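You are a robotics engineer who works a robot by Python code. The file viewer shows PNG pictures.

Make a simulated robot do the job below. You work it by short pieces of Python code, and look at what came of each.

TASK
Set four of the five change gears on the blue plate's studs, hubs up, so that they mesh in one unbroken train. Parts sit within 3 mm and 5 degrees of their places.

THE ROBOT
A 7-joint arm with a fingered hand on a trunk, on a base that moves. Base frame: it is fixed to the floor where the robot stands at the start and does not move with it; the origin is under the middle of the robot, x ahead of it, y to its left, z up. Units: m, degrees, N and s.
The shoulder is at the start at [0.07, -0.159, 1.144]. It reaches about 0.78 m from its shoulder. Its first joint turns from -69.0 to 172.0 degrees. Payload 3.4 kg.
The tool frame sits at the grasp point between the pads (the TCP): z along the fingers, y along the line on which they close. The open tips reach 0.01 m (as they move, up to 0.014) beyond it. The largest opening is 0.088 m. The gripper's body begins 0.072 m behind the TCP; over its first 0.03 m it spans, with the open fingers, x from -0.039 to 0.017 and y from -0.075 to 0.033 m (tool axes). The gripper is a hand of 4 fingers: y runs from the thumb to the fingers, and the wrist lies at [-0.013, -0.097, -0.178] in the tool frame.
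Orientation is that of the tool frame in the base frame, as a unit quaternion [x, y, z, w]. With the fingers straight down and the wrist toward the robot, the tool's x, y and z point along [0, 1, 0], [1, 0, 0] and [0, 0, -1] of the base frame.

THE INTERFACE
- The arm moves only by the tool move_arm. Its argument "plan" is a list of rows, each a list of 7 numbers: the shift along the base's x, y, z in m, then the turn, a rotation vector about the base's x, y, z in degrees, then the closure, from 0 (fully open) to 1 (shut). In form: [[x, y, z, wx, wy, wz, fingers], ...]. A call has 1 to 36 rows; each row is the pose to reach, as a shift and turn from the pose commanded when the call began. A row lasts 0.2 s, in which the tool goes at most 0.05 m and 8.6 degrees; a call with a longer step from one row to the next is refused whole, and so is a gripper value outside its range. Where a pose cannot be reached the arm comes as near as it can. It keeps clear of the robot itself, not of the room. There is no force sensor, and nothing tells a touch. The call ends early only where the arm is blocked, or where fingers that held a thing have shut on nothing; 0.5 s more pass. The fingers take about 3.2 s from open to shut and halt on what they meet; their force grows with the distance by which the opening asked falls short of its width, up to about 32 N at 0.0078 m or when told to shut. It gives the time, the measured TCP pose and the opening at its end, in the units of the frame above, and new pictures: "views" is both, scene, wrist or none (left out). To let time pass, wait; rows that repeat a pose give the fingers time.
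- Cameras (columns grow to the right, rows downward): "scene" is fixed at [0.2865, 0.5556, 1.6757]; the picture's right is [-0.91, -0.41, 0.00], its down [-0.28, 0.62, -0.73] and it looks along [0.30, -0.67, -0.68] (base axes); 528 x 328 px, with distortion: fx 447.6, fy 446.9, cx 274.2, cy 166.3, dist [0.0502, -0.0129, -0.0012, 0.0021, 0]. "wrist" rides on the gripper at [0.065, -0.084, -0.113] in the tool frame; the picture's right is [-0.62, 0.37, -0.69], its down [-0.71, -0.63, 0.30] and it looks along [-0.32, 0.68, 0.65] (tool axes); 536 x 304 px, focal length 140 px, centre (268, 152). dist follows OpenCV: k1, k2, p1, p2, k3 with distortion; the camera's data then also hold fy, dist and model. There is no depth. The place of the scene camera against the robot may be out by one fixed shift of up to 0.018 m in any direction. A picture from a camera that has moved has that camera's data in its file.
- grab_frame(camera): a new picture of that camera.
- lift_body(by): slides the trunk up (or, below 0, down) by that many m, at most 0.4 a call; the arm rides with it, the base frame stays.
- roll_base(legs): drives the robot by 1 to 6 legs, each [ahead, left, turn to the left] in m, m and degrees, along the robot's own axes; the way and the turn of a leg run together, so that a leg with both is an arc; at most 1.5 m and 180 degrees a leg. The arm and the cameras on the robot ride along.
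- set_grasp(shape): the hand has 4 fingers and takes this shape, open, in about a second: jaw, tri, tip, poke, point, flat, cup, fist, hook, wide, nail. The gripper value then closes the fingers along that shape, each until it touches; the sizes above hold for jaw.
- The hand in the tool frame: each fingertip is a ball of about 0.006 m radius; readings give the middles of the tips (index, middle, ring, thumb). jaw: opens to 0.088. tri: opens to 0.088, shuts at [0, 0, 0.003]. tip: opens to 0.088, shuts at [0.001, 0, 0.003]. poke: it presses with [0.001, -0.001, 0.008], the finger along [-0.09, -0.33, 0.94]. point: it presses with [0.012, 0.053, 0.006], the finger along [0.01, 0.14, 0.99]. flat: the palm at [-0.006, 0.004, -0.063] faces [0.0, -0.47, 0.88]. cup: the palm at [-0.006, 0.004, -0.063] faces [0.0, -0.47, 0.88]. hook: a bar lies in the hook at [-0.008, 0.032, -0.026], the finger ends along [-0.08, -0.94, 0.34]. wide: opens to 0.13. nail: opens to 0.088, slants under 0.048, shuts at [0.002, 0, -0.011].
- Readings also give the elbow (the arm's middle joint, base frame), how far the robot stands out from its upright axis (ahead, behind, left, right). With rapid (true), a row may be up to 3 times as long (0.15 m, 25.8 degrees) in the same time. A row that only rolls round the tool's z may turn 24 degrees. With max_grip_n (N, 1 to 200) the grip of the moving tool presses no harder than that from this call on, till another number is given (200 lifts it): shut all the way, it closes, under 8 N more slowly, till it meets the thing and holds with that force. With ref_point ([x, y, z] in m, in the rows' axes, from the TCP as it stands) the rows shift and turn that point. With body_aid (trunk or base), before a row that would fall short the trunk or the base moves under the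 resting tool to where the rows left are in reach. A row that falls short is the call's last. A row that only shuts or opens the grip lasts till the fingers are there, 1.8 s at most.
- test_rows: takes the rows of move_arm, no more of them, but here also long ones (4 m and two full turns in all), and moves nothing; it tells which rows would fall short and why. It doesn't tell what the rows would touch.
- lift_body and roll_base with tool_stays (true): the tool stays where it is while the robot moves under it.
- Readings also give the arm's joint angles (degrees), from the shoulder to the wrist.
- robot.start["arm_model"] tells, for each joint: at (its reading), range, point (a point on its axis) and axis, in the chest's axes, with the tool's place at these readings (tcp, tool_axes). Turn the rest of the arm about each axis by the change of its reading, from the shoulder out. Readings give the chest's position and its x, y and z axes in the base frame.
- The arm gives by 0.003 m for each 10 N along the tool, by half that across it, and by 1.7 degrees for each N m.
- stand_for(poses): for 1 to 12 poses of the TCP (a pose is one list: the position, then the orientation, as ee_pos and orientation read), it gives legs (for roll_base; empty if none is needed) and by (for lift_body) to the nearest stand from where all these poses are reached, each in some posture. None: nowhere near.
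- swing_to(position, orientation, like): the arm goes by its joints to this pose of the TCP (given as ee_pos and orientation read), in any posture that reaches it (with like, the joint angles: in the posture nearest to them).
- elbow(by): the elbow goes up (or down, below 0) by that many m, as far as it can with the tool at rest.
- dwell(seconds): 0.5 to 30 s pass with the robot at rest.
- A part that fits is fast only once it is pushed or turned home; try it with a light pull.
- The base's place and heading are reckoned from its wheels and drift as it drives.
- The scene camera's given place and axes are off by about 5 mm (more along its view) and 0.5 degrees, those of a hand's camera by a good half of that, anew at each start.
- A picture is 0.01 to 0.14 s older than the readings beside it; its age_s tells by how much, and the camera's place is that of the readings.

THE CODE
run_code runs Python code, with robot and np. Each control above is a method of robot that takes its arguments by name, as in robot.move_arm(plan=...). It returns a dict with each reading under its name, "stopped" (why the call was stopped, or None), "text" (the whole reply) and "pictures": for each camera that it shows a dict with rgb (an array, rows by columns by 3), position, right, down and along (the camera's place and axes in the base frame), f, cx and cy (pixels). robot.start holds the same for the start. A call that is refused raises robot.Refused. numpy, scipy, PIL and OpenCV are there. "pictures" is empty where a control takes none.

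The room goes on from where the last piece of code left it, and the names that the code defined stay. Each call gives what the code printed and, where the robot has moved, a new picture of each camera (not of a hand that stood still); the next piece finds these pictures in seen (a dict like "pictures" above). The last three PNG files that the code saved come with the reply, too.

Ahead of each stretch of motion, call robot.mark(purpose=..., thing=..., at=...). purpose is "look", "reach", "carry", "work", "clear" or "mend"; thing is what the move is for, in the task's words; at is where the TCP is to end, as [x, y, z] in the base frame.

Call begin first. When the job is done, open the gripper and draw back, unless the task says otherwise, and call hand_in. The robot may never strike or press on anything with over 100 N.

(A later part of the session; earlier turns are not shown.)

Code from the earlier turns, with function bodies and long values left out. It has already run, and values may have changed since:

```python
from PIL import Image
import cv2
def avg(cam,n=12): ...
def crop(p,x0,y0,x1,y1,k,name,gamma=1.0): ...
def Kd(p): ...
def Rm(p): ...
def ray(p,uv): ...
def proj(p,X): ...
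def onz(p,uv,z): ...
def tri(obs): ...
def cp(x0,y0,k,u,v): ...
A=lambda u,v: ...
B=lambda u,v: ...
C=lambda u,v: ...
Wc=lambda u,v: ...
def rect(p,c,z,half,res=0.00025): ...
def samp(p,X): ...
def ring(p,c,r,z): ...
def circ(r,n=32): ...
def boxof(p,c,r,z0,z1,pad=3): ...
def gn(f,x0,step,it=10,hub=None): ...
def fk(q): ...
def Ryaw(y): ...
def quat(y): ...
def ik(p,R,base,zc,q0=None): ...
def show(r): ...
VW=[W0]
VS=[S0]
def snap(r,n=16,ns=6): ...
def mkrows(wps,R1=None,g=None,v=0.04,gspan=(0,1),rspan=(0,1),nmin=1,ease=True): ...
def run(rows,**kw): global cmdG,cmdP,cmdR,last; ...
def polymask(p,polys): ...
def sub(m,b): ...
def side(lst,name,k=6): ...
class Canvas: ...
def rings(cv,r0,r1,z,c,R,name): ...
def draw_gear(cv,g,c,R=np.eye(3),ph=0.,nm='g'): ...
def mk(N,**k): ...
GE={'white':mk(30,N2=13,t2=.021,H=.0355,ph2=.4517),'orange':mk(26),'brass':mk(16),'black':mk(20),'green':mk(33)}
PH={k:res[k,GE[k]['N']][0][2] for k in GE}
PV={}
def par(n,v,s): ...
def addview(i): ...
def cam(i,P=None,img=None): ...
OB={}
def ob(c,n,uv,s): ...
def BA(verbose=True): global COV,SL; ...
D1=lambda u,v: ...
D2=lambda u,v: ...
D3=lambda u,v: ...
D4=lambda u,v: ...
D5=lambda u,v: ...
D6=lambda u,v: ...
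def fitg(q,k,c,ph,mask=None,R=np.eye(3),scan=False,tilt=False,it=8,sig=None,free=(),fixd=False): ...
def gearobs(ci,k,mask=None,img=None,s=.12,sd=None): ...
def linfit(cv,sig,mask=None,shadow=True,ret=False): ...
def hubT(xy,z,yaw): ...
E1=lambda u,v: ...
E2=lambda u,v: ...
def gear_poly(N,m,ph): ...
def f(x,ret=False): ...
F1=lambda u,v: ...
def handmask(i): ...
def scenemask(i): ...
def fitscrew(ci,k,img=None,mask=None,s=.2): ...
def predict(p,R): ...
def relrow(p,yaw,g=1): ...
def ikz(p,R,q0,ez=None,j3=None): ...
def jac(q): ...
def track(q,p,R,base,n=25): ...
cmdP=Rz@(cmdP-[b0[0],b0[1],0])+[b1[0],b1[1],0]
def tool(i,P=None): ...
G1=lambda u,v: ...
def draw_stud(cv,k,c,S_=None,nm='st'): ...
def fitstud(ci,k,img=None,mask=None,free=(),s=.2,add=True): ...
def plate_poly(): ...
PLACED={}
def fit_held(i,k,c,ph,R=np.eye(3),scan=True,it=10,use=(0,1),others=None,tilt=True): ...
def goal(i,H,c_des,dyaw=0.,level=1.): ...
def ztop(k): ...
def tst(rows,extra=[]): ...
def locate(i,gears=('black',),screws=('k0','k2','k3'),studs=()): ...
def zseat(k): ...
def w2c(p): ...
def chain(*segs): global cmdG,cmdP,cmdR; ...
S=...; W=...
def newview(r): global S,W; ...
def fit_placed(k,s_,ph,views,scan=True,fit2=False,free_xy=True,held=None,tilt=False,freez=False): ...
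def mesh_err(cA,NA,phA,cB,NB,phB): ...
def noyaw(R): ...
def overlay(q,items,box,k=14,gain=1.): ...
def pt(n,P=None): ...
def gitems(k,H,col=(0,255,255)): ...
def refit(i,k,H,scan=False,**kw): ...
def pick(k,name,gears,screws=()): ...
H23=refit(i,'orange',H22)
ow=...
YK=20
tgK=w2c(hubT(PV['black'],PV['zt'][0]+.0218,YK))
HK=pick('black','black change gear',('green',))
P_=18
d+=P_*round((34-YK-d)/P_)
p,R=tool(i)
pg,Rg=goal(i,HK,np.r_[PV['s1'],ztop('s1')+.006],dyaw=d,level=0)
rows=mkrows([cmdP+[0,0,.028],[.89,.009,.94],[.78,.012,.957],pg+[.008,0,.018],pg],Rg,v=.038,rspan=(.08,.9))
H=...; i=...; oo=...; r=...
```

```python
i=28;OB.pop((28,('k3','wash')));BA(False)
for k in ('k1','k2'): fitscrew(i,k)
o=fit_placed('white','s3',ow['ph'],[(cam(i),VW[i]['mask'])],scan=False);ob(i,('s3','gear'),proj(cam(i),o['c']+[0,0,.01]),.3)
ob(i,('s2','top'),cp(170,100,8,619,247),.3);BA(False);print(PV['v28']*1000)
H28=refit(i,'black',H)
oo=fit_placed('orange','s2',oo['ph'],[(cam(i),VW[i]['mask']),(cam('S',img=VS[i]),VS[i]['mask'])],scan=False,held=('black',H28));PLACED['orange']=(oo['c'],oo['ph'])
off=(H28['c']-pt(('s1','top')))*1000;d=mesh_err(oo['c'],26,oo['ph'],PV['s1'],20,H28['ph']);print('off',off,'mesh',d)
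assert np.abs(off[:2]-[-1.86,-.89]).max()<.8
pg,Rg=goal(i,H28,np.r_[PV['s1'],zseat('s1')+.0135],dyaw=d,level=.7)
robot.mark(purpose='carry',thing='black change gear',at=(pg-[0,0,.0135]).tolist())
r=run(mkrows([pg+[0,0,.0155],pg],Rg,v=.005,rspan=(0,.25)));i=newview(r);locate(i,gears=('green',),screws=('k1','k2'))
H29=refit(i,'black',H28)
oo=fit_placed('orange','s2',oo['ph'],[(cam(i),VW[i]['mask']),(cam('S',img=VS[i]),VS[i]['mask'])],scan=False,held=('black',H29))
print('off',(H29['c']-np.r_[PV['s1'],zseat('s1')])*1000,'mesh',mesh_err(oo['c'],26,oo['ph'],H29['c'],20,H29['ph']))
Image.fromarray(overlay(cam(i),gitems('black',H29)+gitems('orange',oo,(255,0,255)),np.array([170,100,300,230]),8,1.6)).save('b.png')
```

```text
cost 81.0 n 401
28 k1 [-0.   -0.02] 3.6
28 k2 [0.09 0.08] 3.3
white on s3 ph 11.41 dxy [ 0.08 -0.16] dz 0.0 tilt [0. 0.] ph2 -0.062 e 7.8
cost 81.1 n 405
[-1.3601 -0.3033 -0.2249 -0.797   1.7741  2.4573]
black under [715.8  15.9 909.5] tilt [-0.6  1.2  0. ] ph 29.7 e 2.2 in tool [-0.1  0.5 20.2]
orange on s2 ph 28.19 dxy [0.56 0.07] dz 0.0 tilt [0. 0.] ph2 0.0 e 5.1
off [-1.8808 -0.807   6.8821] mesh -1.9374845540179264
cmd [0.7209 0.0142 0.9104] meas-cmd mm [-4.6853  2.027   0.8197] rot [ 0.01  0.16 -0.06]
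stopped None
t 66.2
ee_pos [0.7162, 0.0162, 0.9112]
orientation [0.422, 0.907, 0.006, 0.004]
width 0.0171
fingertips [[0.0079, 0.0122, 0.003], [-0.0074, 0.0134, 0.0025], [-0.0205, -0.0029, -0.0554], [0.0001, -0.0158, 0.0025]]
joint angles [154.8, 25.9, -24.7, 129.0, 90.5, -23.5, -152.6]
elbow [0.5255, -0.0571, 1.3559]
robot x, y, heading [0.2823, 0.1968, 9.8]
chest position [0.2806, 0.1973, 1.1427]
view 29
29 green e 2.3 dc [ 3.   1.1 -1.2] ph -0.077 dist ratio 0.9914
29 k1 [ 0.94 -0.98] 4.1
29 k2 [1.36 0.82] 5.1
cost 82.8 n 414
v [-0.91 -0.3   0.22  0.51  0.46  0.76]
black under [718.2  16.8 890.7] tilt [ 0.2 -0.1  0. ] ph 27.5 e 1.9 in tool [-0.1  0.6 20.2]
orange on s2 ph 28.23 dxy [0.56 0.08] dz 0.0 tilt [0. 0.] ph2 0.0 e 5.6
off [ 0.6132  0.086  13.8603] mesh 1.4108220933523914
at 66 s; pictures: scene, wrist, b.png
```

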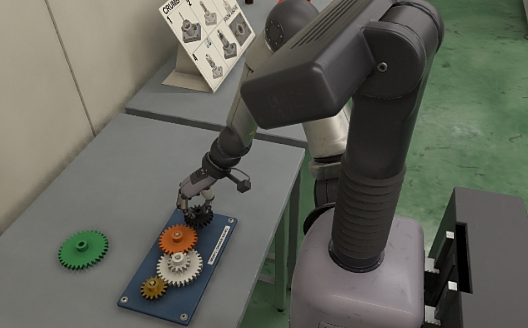

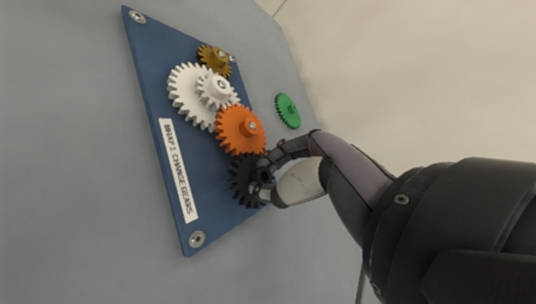

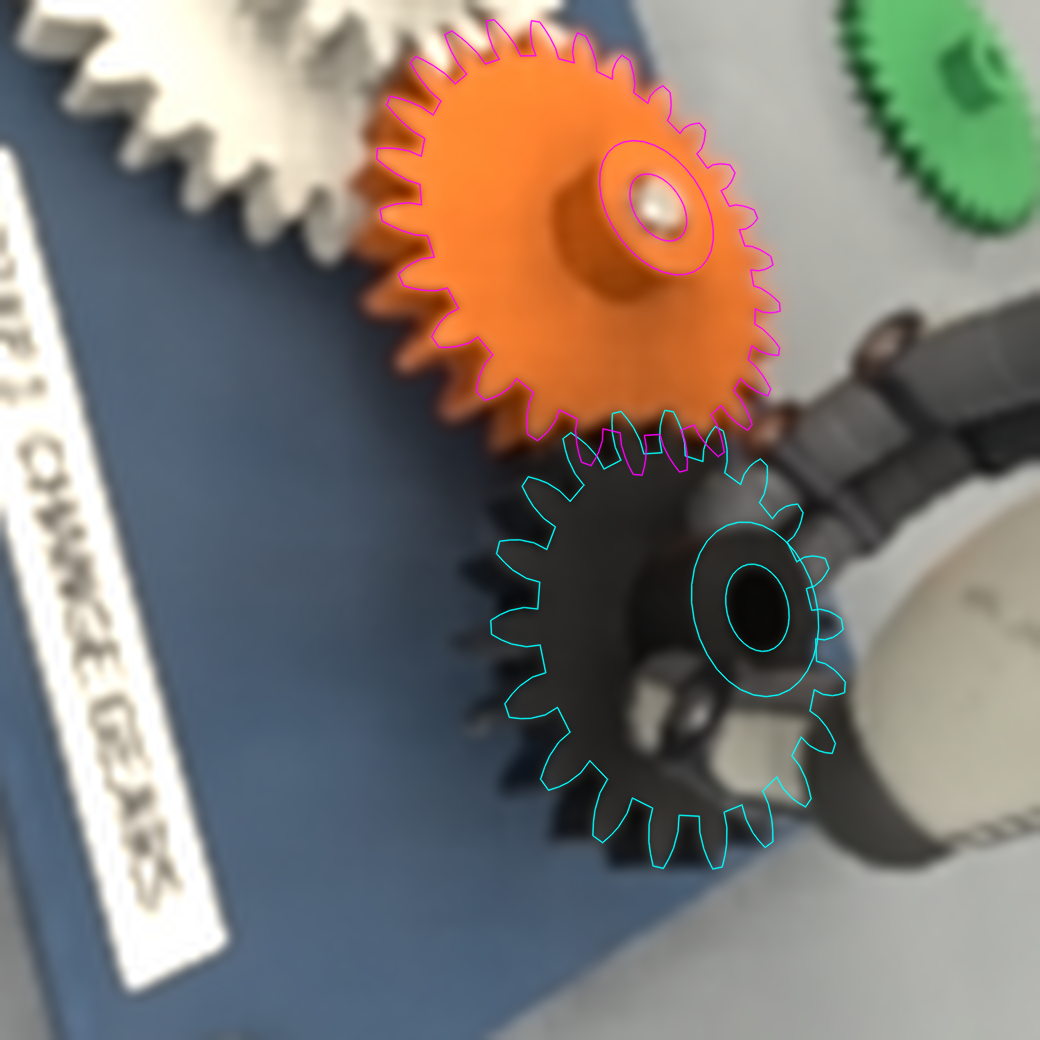

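```python
cxy=.5*PV['s1']+.5*H29['c'][:2];d=mesh_err(oo['c'],26,oo['ph'],cxy,20,H29['ph']);print(d)
pg,Rg=goal(29,H29,np.r_[cxy,zseat('s1')+.0055],dyaw=d,level=0)
robot.mark(purpose='carry',thing='black change gear',at=(pg-[0,0,.0055]).tolist())
r=run(mkrows([pg+[0,0,.0065],pg],Rg,v=.003,rspan=(0,.25)));i=newview(r);locate(i,gears=('green',),screws=('k1','k2'))
H30=refit(i,'black',H29)
oo=fit_placed('orange','s2',oo['ph'],[(cam(i),VW[i]['mask']),(cam('S',img=VS[i]),VS[i]['mask'])],scan=False,held=('black',H30),tilt=True)
p,R=tool(i);print('by hand',(p+R@H29['ct']-np.r_[PV['s1'],zseat('s1')])*1000)
print('off',(H30['c']-np.r_[PV['s1'],zseat('s1')])*1000,'mesh',mesh_err(oo['c'],26,oo['ph'],H30['c'],20,H30['ph']))
bx=np.array([205,110,290,215])
Image.fromarray(np.hstack([overlay(cam(i),[],bx,9,1.6),overlay(cam(i),gitems('black',H30)+gitems('orange',oo,(255,0,255)),bx,9,1.6)])).save('a.png')
```

```text
0.8517067892695045
cmd [0.7206 0.0141 0.902 ] meas-cmd mm [-2.7859  1.8821  1.48  ] rot [ 0.16  0.21 -0.4 ]
stopped None
t 67.2
ee_pos [0.7178, 0.016, 0.9035]
orientation [0.418, 0.909, 0.007, 0.003]
width 0.0178
fingertips [[0.0075, 0.0142, 0.0026], [-0.0074, 0.0134, 0.0025], [-0.0205, -0.0029, -0.0554], [0.0011, -0.0159, 0.0019]]
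joint angles [152.7, 26.4, -24.4, 128.4, 92.6, -24.4, -155.5]
elbow [0.5341, -0.0567, 1.3524]
robot x, y, heading [0.2823, 0.1968, 9.8]
chest position [0.2806, 0.1962, 1.145]
view 30
30 green e 2.5 dc [ 1.3  2.4 -1.3] ph -0.07 dist ratio 0.9933
30 k1 [ 0.52 -0.73] 4.3
30 k2 [-0.79  0.61] 5.0
cost 86.8 n 423
v [-0.33 -0.53  0.49  1.8   1.19 -3.97]
black under [718.5  16.9 882.8] tilt [ 1.8 -2.3  0. ] ph 25.8 e 2.6 in tool [ 0.2  0.9 20.1]
orange on s2 ph 29.24 dxy [0.53 0.07] dz 0.0 tilt [-0.1  0. ] ph2 0.0 e 5.9
by hand [ 0.8606 -0.1773  5.7962]
off [0.9542 0.2539 5.9211] mesh 2.4097251648865035
at 67 s; pictures: scene, wrist, a.png
```

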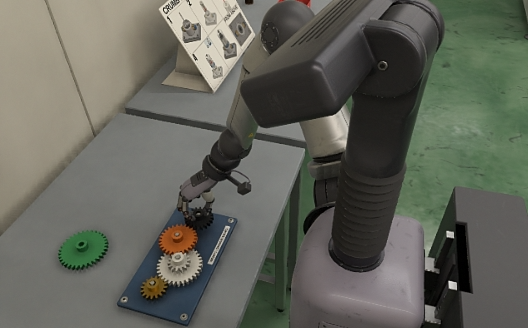

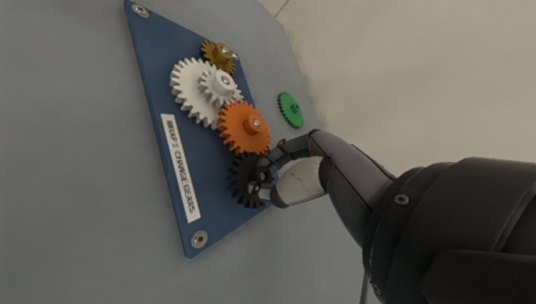

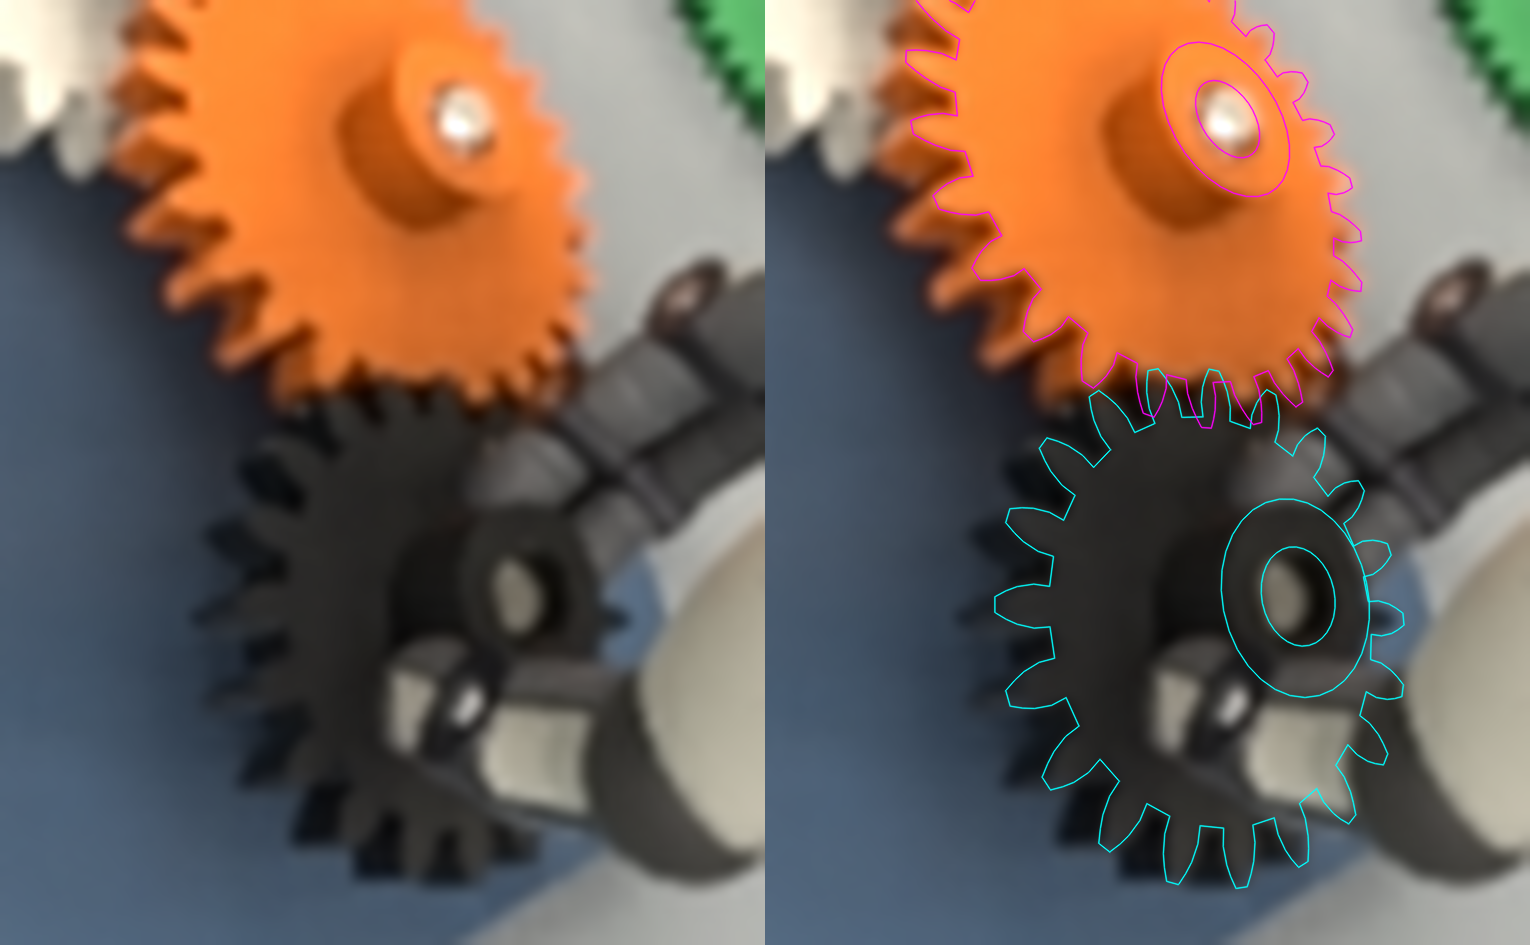

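```python
def fit_noBore(i,k,s_,H):
    vs=[]
    for q,m in ((cam(i),VW[i]['mask']),(cam('S',img=VS[i]),VS[i]['mask'])):
        m=m.astype(np.uint8);cv2.fillPoly(m,[np.round(proj(q,np.c_[circ(.009),np.full(32,.024)]+H['c'])).astype(np.int32)],0);vs.append((q,m.astype(bool)))
    global zseat
    z0=zseat;zz=H['c'][2];zseat=lambda t_:zz
    try: o=fit_placed(k,s_,H['ph'],vs,scan=False,tilt=True,freez=True)
    finally: zseat=z0
    print('above seat',(o['c'][2]-zseat(s_))*1000,'mesh',mesh_err(oo['c'],26,oo['ph'],o['c'],20,o['ph']));return o
PLACED['orange']=(oo['c'],oo['ph'])
o=fit_noBore(30,'black','s1',H30)
bx=np.array([220,145,280,215])
Image.fromarray(np.hstack([overlay(cam(29),gitems('black',H29),bx,12,2),overlay(dict(cam(29),rgb=VW[30]['rgb']),gitems('black',H29),bx,12,2)])).save('a.png')
```

```text
black on s1 ph 25.74 dxy [0.79 0.25] dz 0.17 tilt [ 2.3 -1.2] ph2 0.0 e 2.0
above seat 6.088451212966417 mesh 2.1115105824073086
at 67 s; pictures: a.png
```

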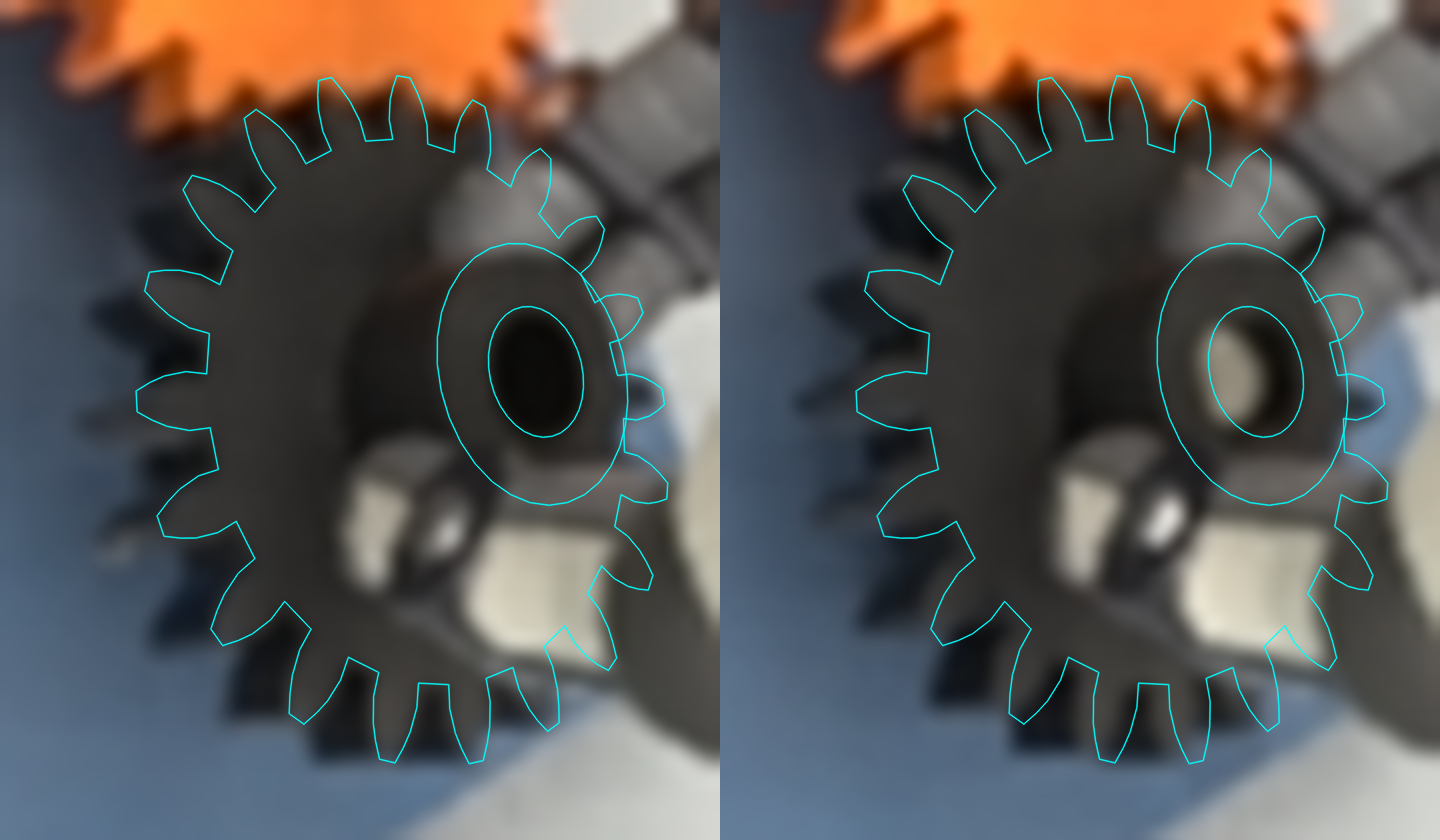

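```python
robot.mark(purpose='carry',thing='black change gear',at=(cmdP+[.0001,.0005,-.006]).tolist())
r=run([[.0001,.0004,-.002,-.3,.15,.5,1],[.0001,.0005,-.004,-.6,.3,1,1],[.0001,.0005,-.006,-.6,.3,1,1]]);i=newview(r);locate(i,gears=('green',),screws=('k1','k2'))
scenemask(i)
ok_=fit_placed('black','s1',o['ph'],[(cam(i),VW[i]['mask']),(cam('S',img=VS[i]),VS[i]['mask'])],scan=False,freez=True,tilt=True)
PLACED['black']=(ok_['c'],ok_['ph'])
oo=fit_placed('orange','s2',oo['ph'],[(cam(i),VW[i]['mask']),(cam('S',img=VS[i]),VS[i]['mask'])],scan=False,tilt=True)
bx=np.array([205,105,290,215])
Image.fromarray(np.hstack([overlay(cam(i),[],bx,9,1.6),overlay(cam(i),gitems('black',ok_)+gitems('orange',oo,(255,0,255)),bx,9,1.6)])).save('a.png')
```

```text
cmd [0.7207 0.0146 0.896 ] meas-cmd mm [-5.5859  2.5821  1.78  ] rot [ 0.07  0.09 -0.28]
stopped None
t 68.4
ee_pos [0.7151, 0.0172, 0.8978]
orientation [0.409, 0.913, 0.001, 0.004]
width 0.018
fingertips [[0.0075, 0.0142, 0.0026], [-0.0074, 0.0134, 0.0025], [-0.0205, -0.0029, -0.0554], [0.0, -0.0143, 0.0023]]
joint angles [151.4, 26.6, -23.6, 127.8, 92.8, -24.0, -156.8]
elbow [0.5359, -0.0565, 1.3471]
robot x, y, heading [0.2823, 0.1967, 9.8]
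chest position [0.2801, 0.1962, 1.1451]
view 31
31 green e 2.5 dc [ 2.6  2.  -1.6] ph -0.073 dist ratio 0.9909
31 k1 [ 1.12 -0.69] 4.2
cost 88.9 n 430
v [-0.76 -0.34  0.05  0.85 -0.99 -1.86]
black on s1 ph 27.58 dxy [ 0.73 -0.27] dz 0.1 tilt [ 0.2 -2.5] ph2 0.0 e 2.7
orange on s2 ph 28.98 dxy [ 0.48 -0.05] dz 0.0 tilt [-0.1 -0.4] ph2 0.0 e 5.8
at 68 s; pictures: scene, wrist, a.png
```

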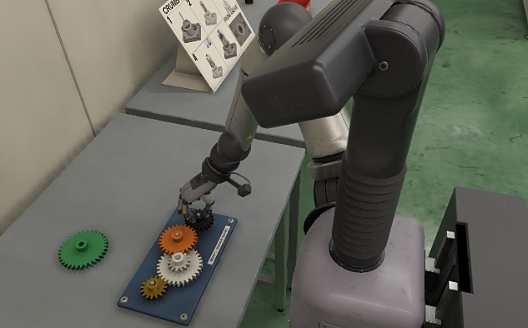

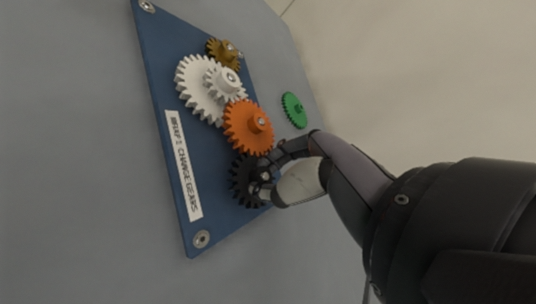

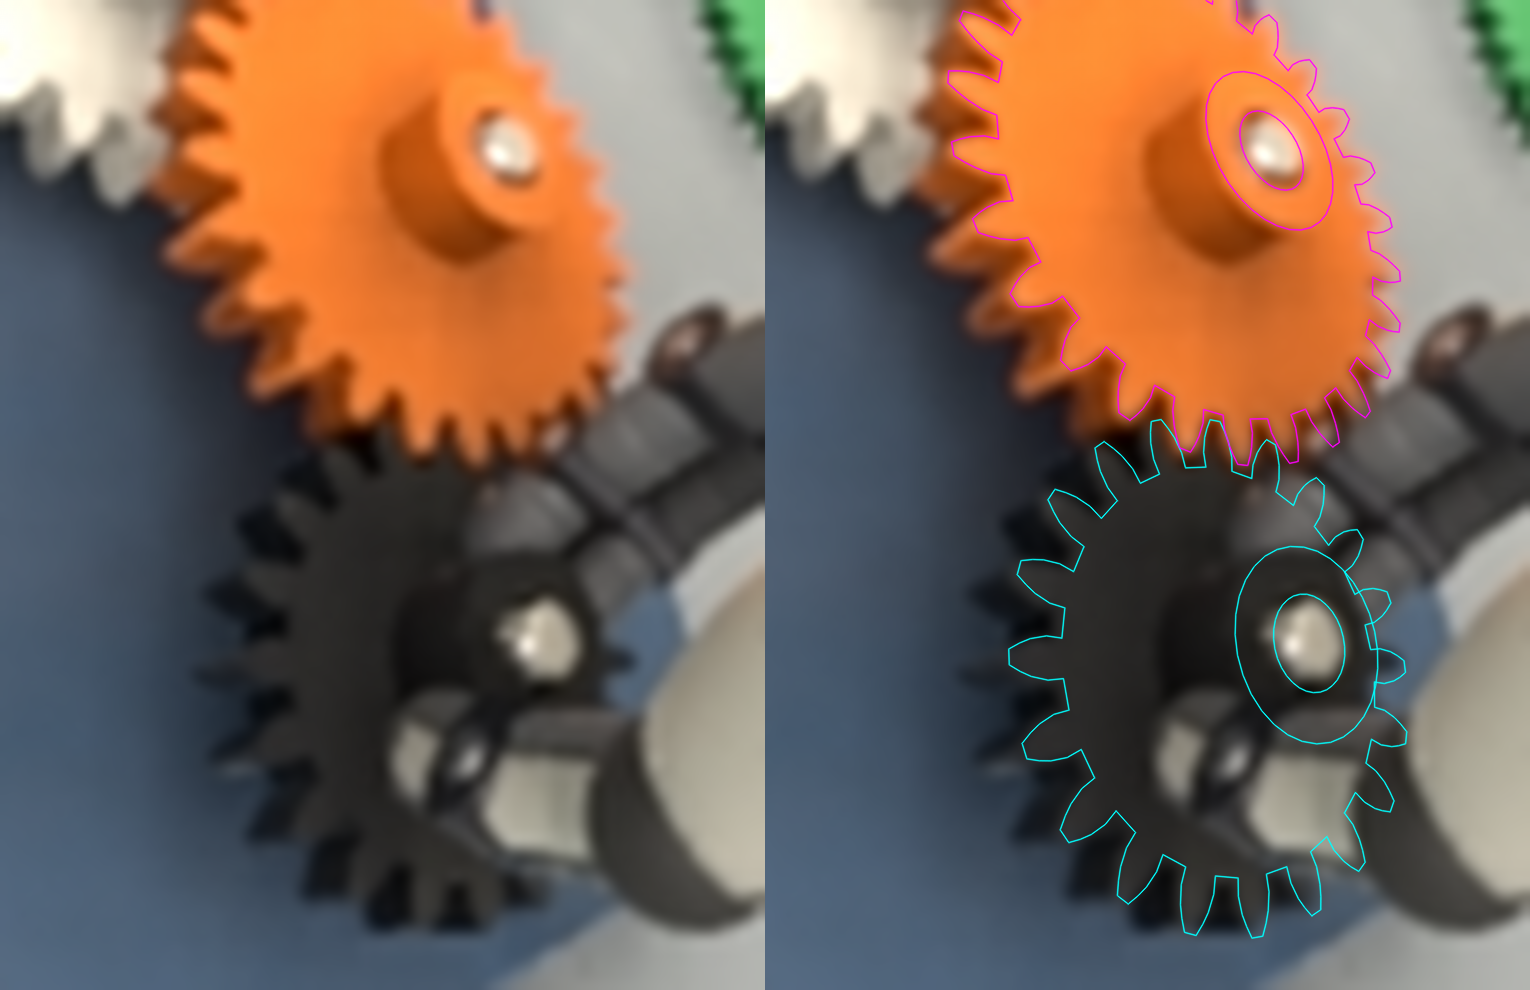

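```python
end=cmdP+[.025,-.04,.125]
robot.mark(purpose='clear',thing='black change gear',at=end.tolist())
r=run([[0,0,0,0,0,0,.5]])
F=np.array(r['fingertips']);assert F[3,1]<-.02 and F[0,1]>.019 and F[1,1]>.019
rows=mkrows([cmdP+[0,0,.035],end],g=0.,v=.022,gspan=(.2,1))
if tst(rows):
    r=run(rows);i=newview(r)
    crop(S,110,185,245,328,8,'a.png');crop(W,110,20,290,220,6,'b.png',.8)
```

```text
cmd [0.7207 0.0146 0.896 ] meas-cmd mm [-5.5859  2.6821  1.48  ] rot [ 0.18  0.04 -0.28]
stopped None
t 70.1
ee_pos [0.7151, 0.0173, 0.8975]
orientation [0.409, 0.913, 0.002, 0.004]
width 0.0447
fingertips [[0.007, 0.0289, 0.0029], [-0.0072, 0.0276, 0.0024], [-0.0202, -0.0059, -0.047], [0.0001, -0.0283, 0.0029]]
joint angles [151.3, 26.8, -23.6, 127.8, 93.0, -24.0, -157.1]
elbow [0.5339, -0.0598, 1.3465]
robot x, y, heading [0.2823, 0.1968, 9.8]
chest position [0.2802, 0.1963, 1.145]
9 every row is in reach
cmd [ 0.7457 -0.0254  1.021 ] meas-cmd mm [-4.7859  1.1821  0.78  ] rot [ 0.02  0.24 -0.43]
stopped None
t 72.5
ee_pos [0.7409, -0.0242, 1.0218]
orientation [0.41, 0.912, 0.0, 0.003]
width 0.0829
fingertips [[0.0071, 0.0489, 0.0023], [-0.0072, 0.0486, 0.0039], [-0.0209, -0.0057, -0.0453], [-0.0001, -0.0499, 0.0002]]
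joint angles [161.8, 7.5, -36.8, 119.1, 62.2, -45.4, -115.8]
elbow [0.4927, 0.021, 1.3958]
robot x, y, heading [0.2823, 0.1968, 9.8]
chest position [0.2805, 0.1963, 1.1445]
view 32
at 73 s; pictures: scene, wrist, a.png, b.png
```

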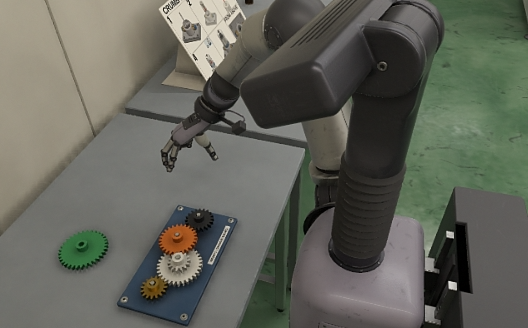

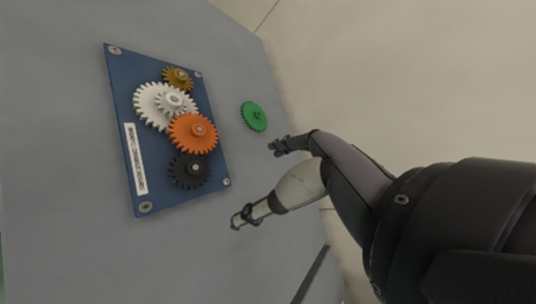

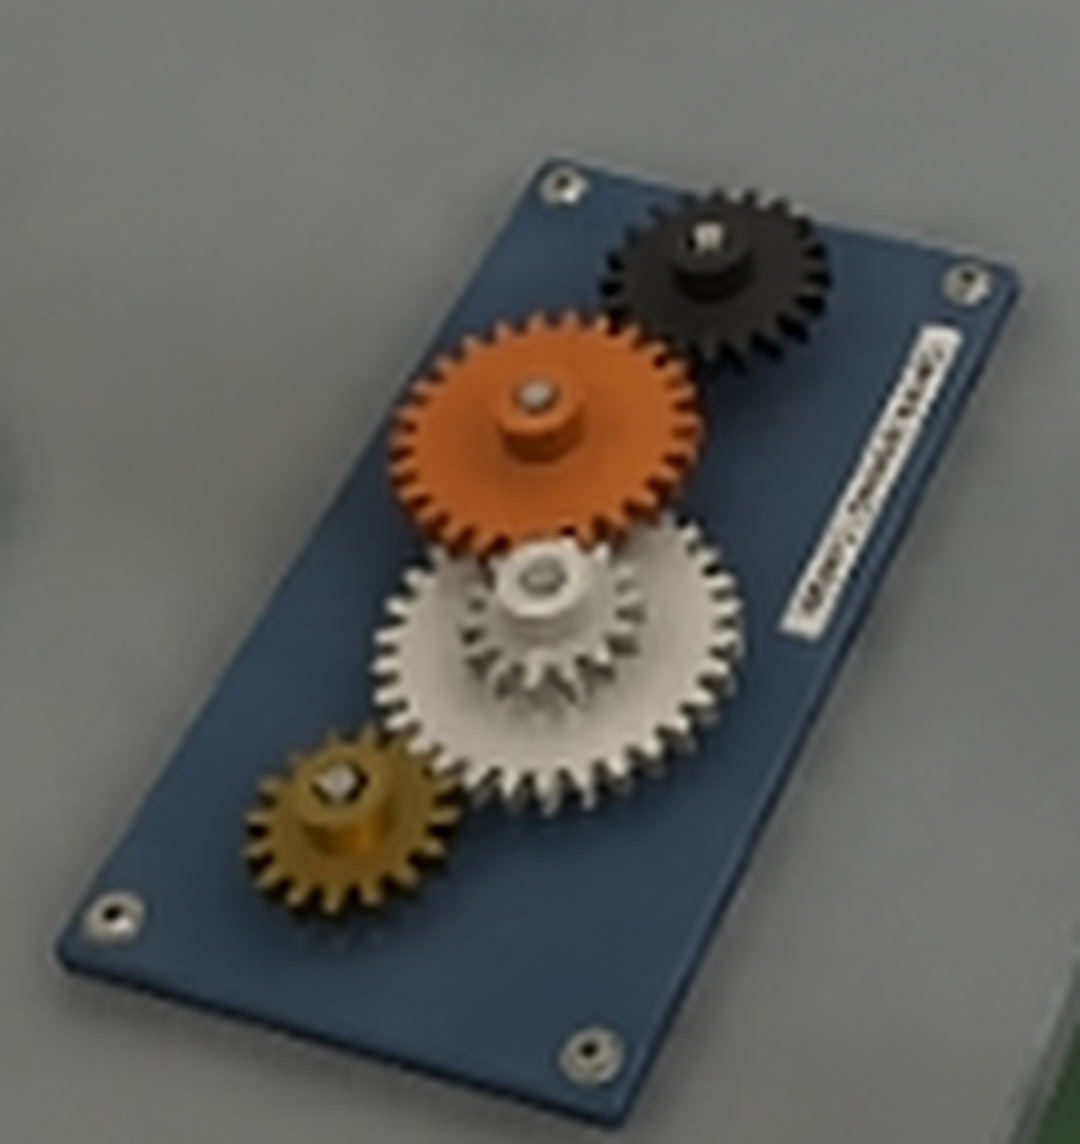

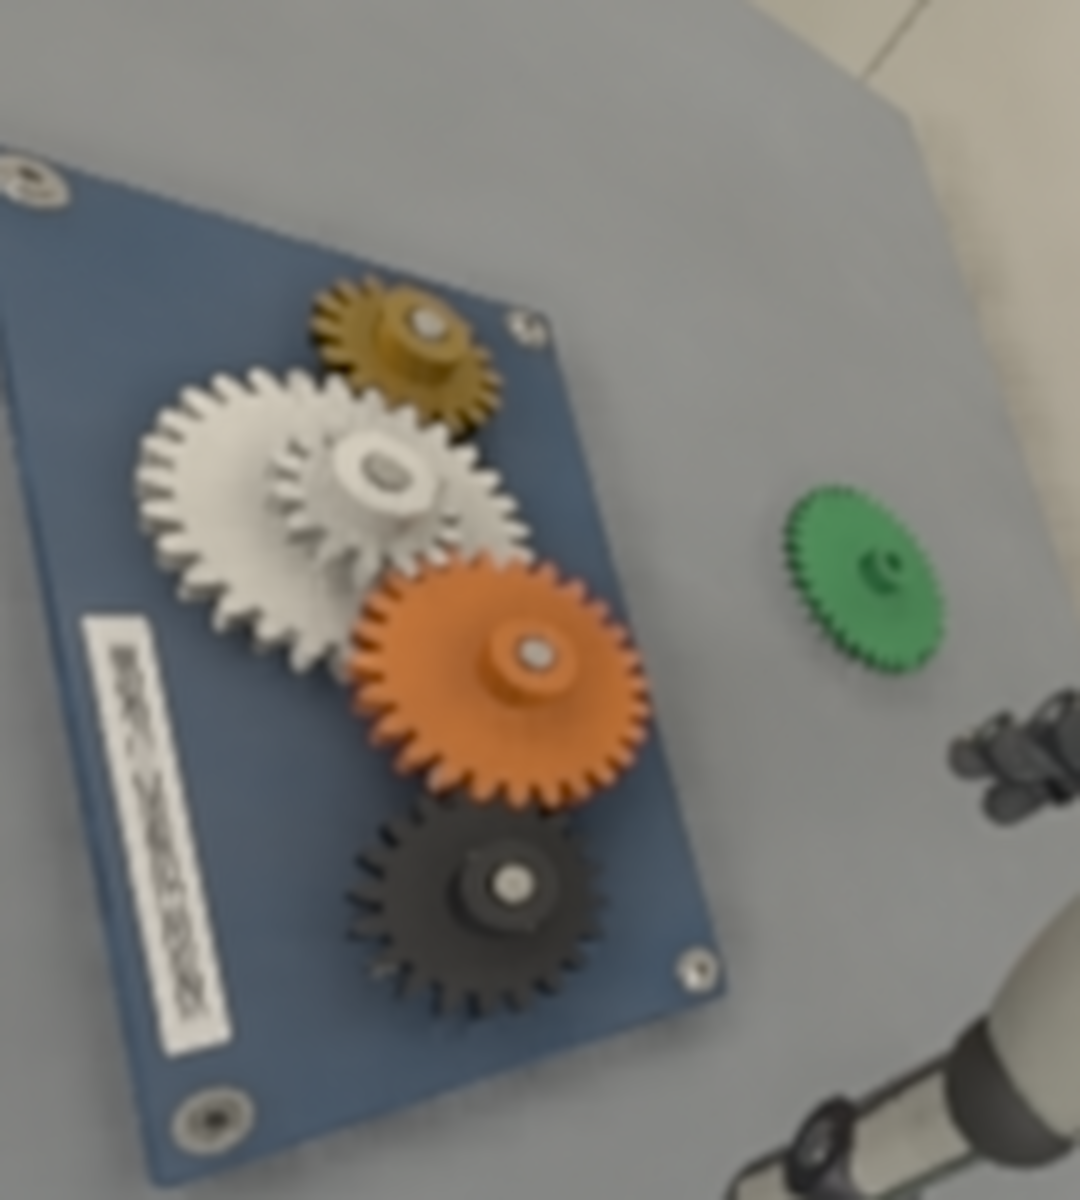

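```python
locate(32,gears=('green',),screws=('k0','k1','k2','k3'));fin={}
for k,s_ in (('brass','s4'),('white','s3'),('orange','s2'),('black','s1')):
    fin[k]=fit_placed(k,s_,PLACED[k][1],[(cam(32),VW[32]['mask']),(cam('S',img=VS[32]),None)],freez=True,tilt=True);PLACED[k]=(fin[k]['c'],fin[k]['ph'])
for a,Na,pa,b,Nb in (('white',30,0,'brass',16),('white',14,GE['white']['ph2'],'orange',26),('orange',26,0,'black',20)):
    print(a,b,'centres',round(np.linalg.norm(fin[a]['c'][:2]-fin[b]['c'][:2])*1000,1),'pitch sum',1.5*(Na+Nb),'phase err',round(mesh_err(fin[a]['c'],Na,fin[a]['ph']+pa,fin[b]['c'],Nb,fin[b]['ph']),1))
o=fitg(cam('S',img=VS[32]),'green',np.r_[PV['green'],PV['zt']],PH['green'],fixd=True);print('green moved mm',(o['c']-np.r_[PV['green'],PV['zt']])*1000)
```

```text
32 green e 2.0 dc [ 4.   3.3 -3.1] ph -0.073 dist ratio 0.9868
32 k0 [ 0.54 -0.13] 2.0
32 k1 [0.63 0.06] 1.9
32 k2 [-0.23  0.1 ] 3.3
32 k3 [ 0.09 -0.27] 1.9
cost 91.8 n 443
v [-0.33  0.01 -0.36 -0.01  1.22 -2.52]
brass on s4 ph 2.9 dxy [0.04 0.46] dz 0.47 tilt [ 0.7 -0.8] ph2 0.0 e 5.9
white on s3 ph 11.32 dxy [ 0.02 -0.27] dz 0.04 tilt [ 0.  -0.1] ph2 -0.062 e 7.1
orange on s2 ph 29.21 dxy [0.5  0.34] dz 0.02 tilt [-0.  -0.1] ph2 0.0 e 5.5
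black on s1 ph 28.21 dxy [ 0.13 -0.19] dz 0.12 tilt [0.6 1.1] ph2 0.0 e 4.1
white brass centres 69.8 pitch sum 69.0 phase err 0.4
white orange centres 60.3 pitch sum 60.0 phase err -0.4
orange black centres 69.7 pitch sum 69.0 phase err -1.3
green moved mm [ 0.0164  0.0562 -0.0136]
at 73 s; pictures: none, as the robot has not moved
```

Request:
hand_in()

```text
Handed in.
```

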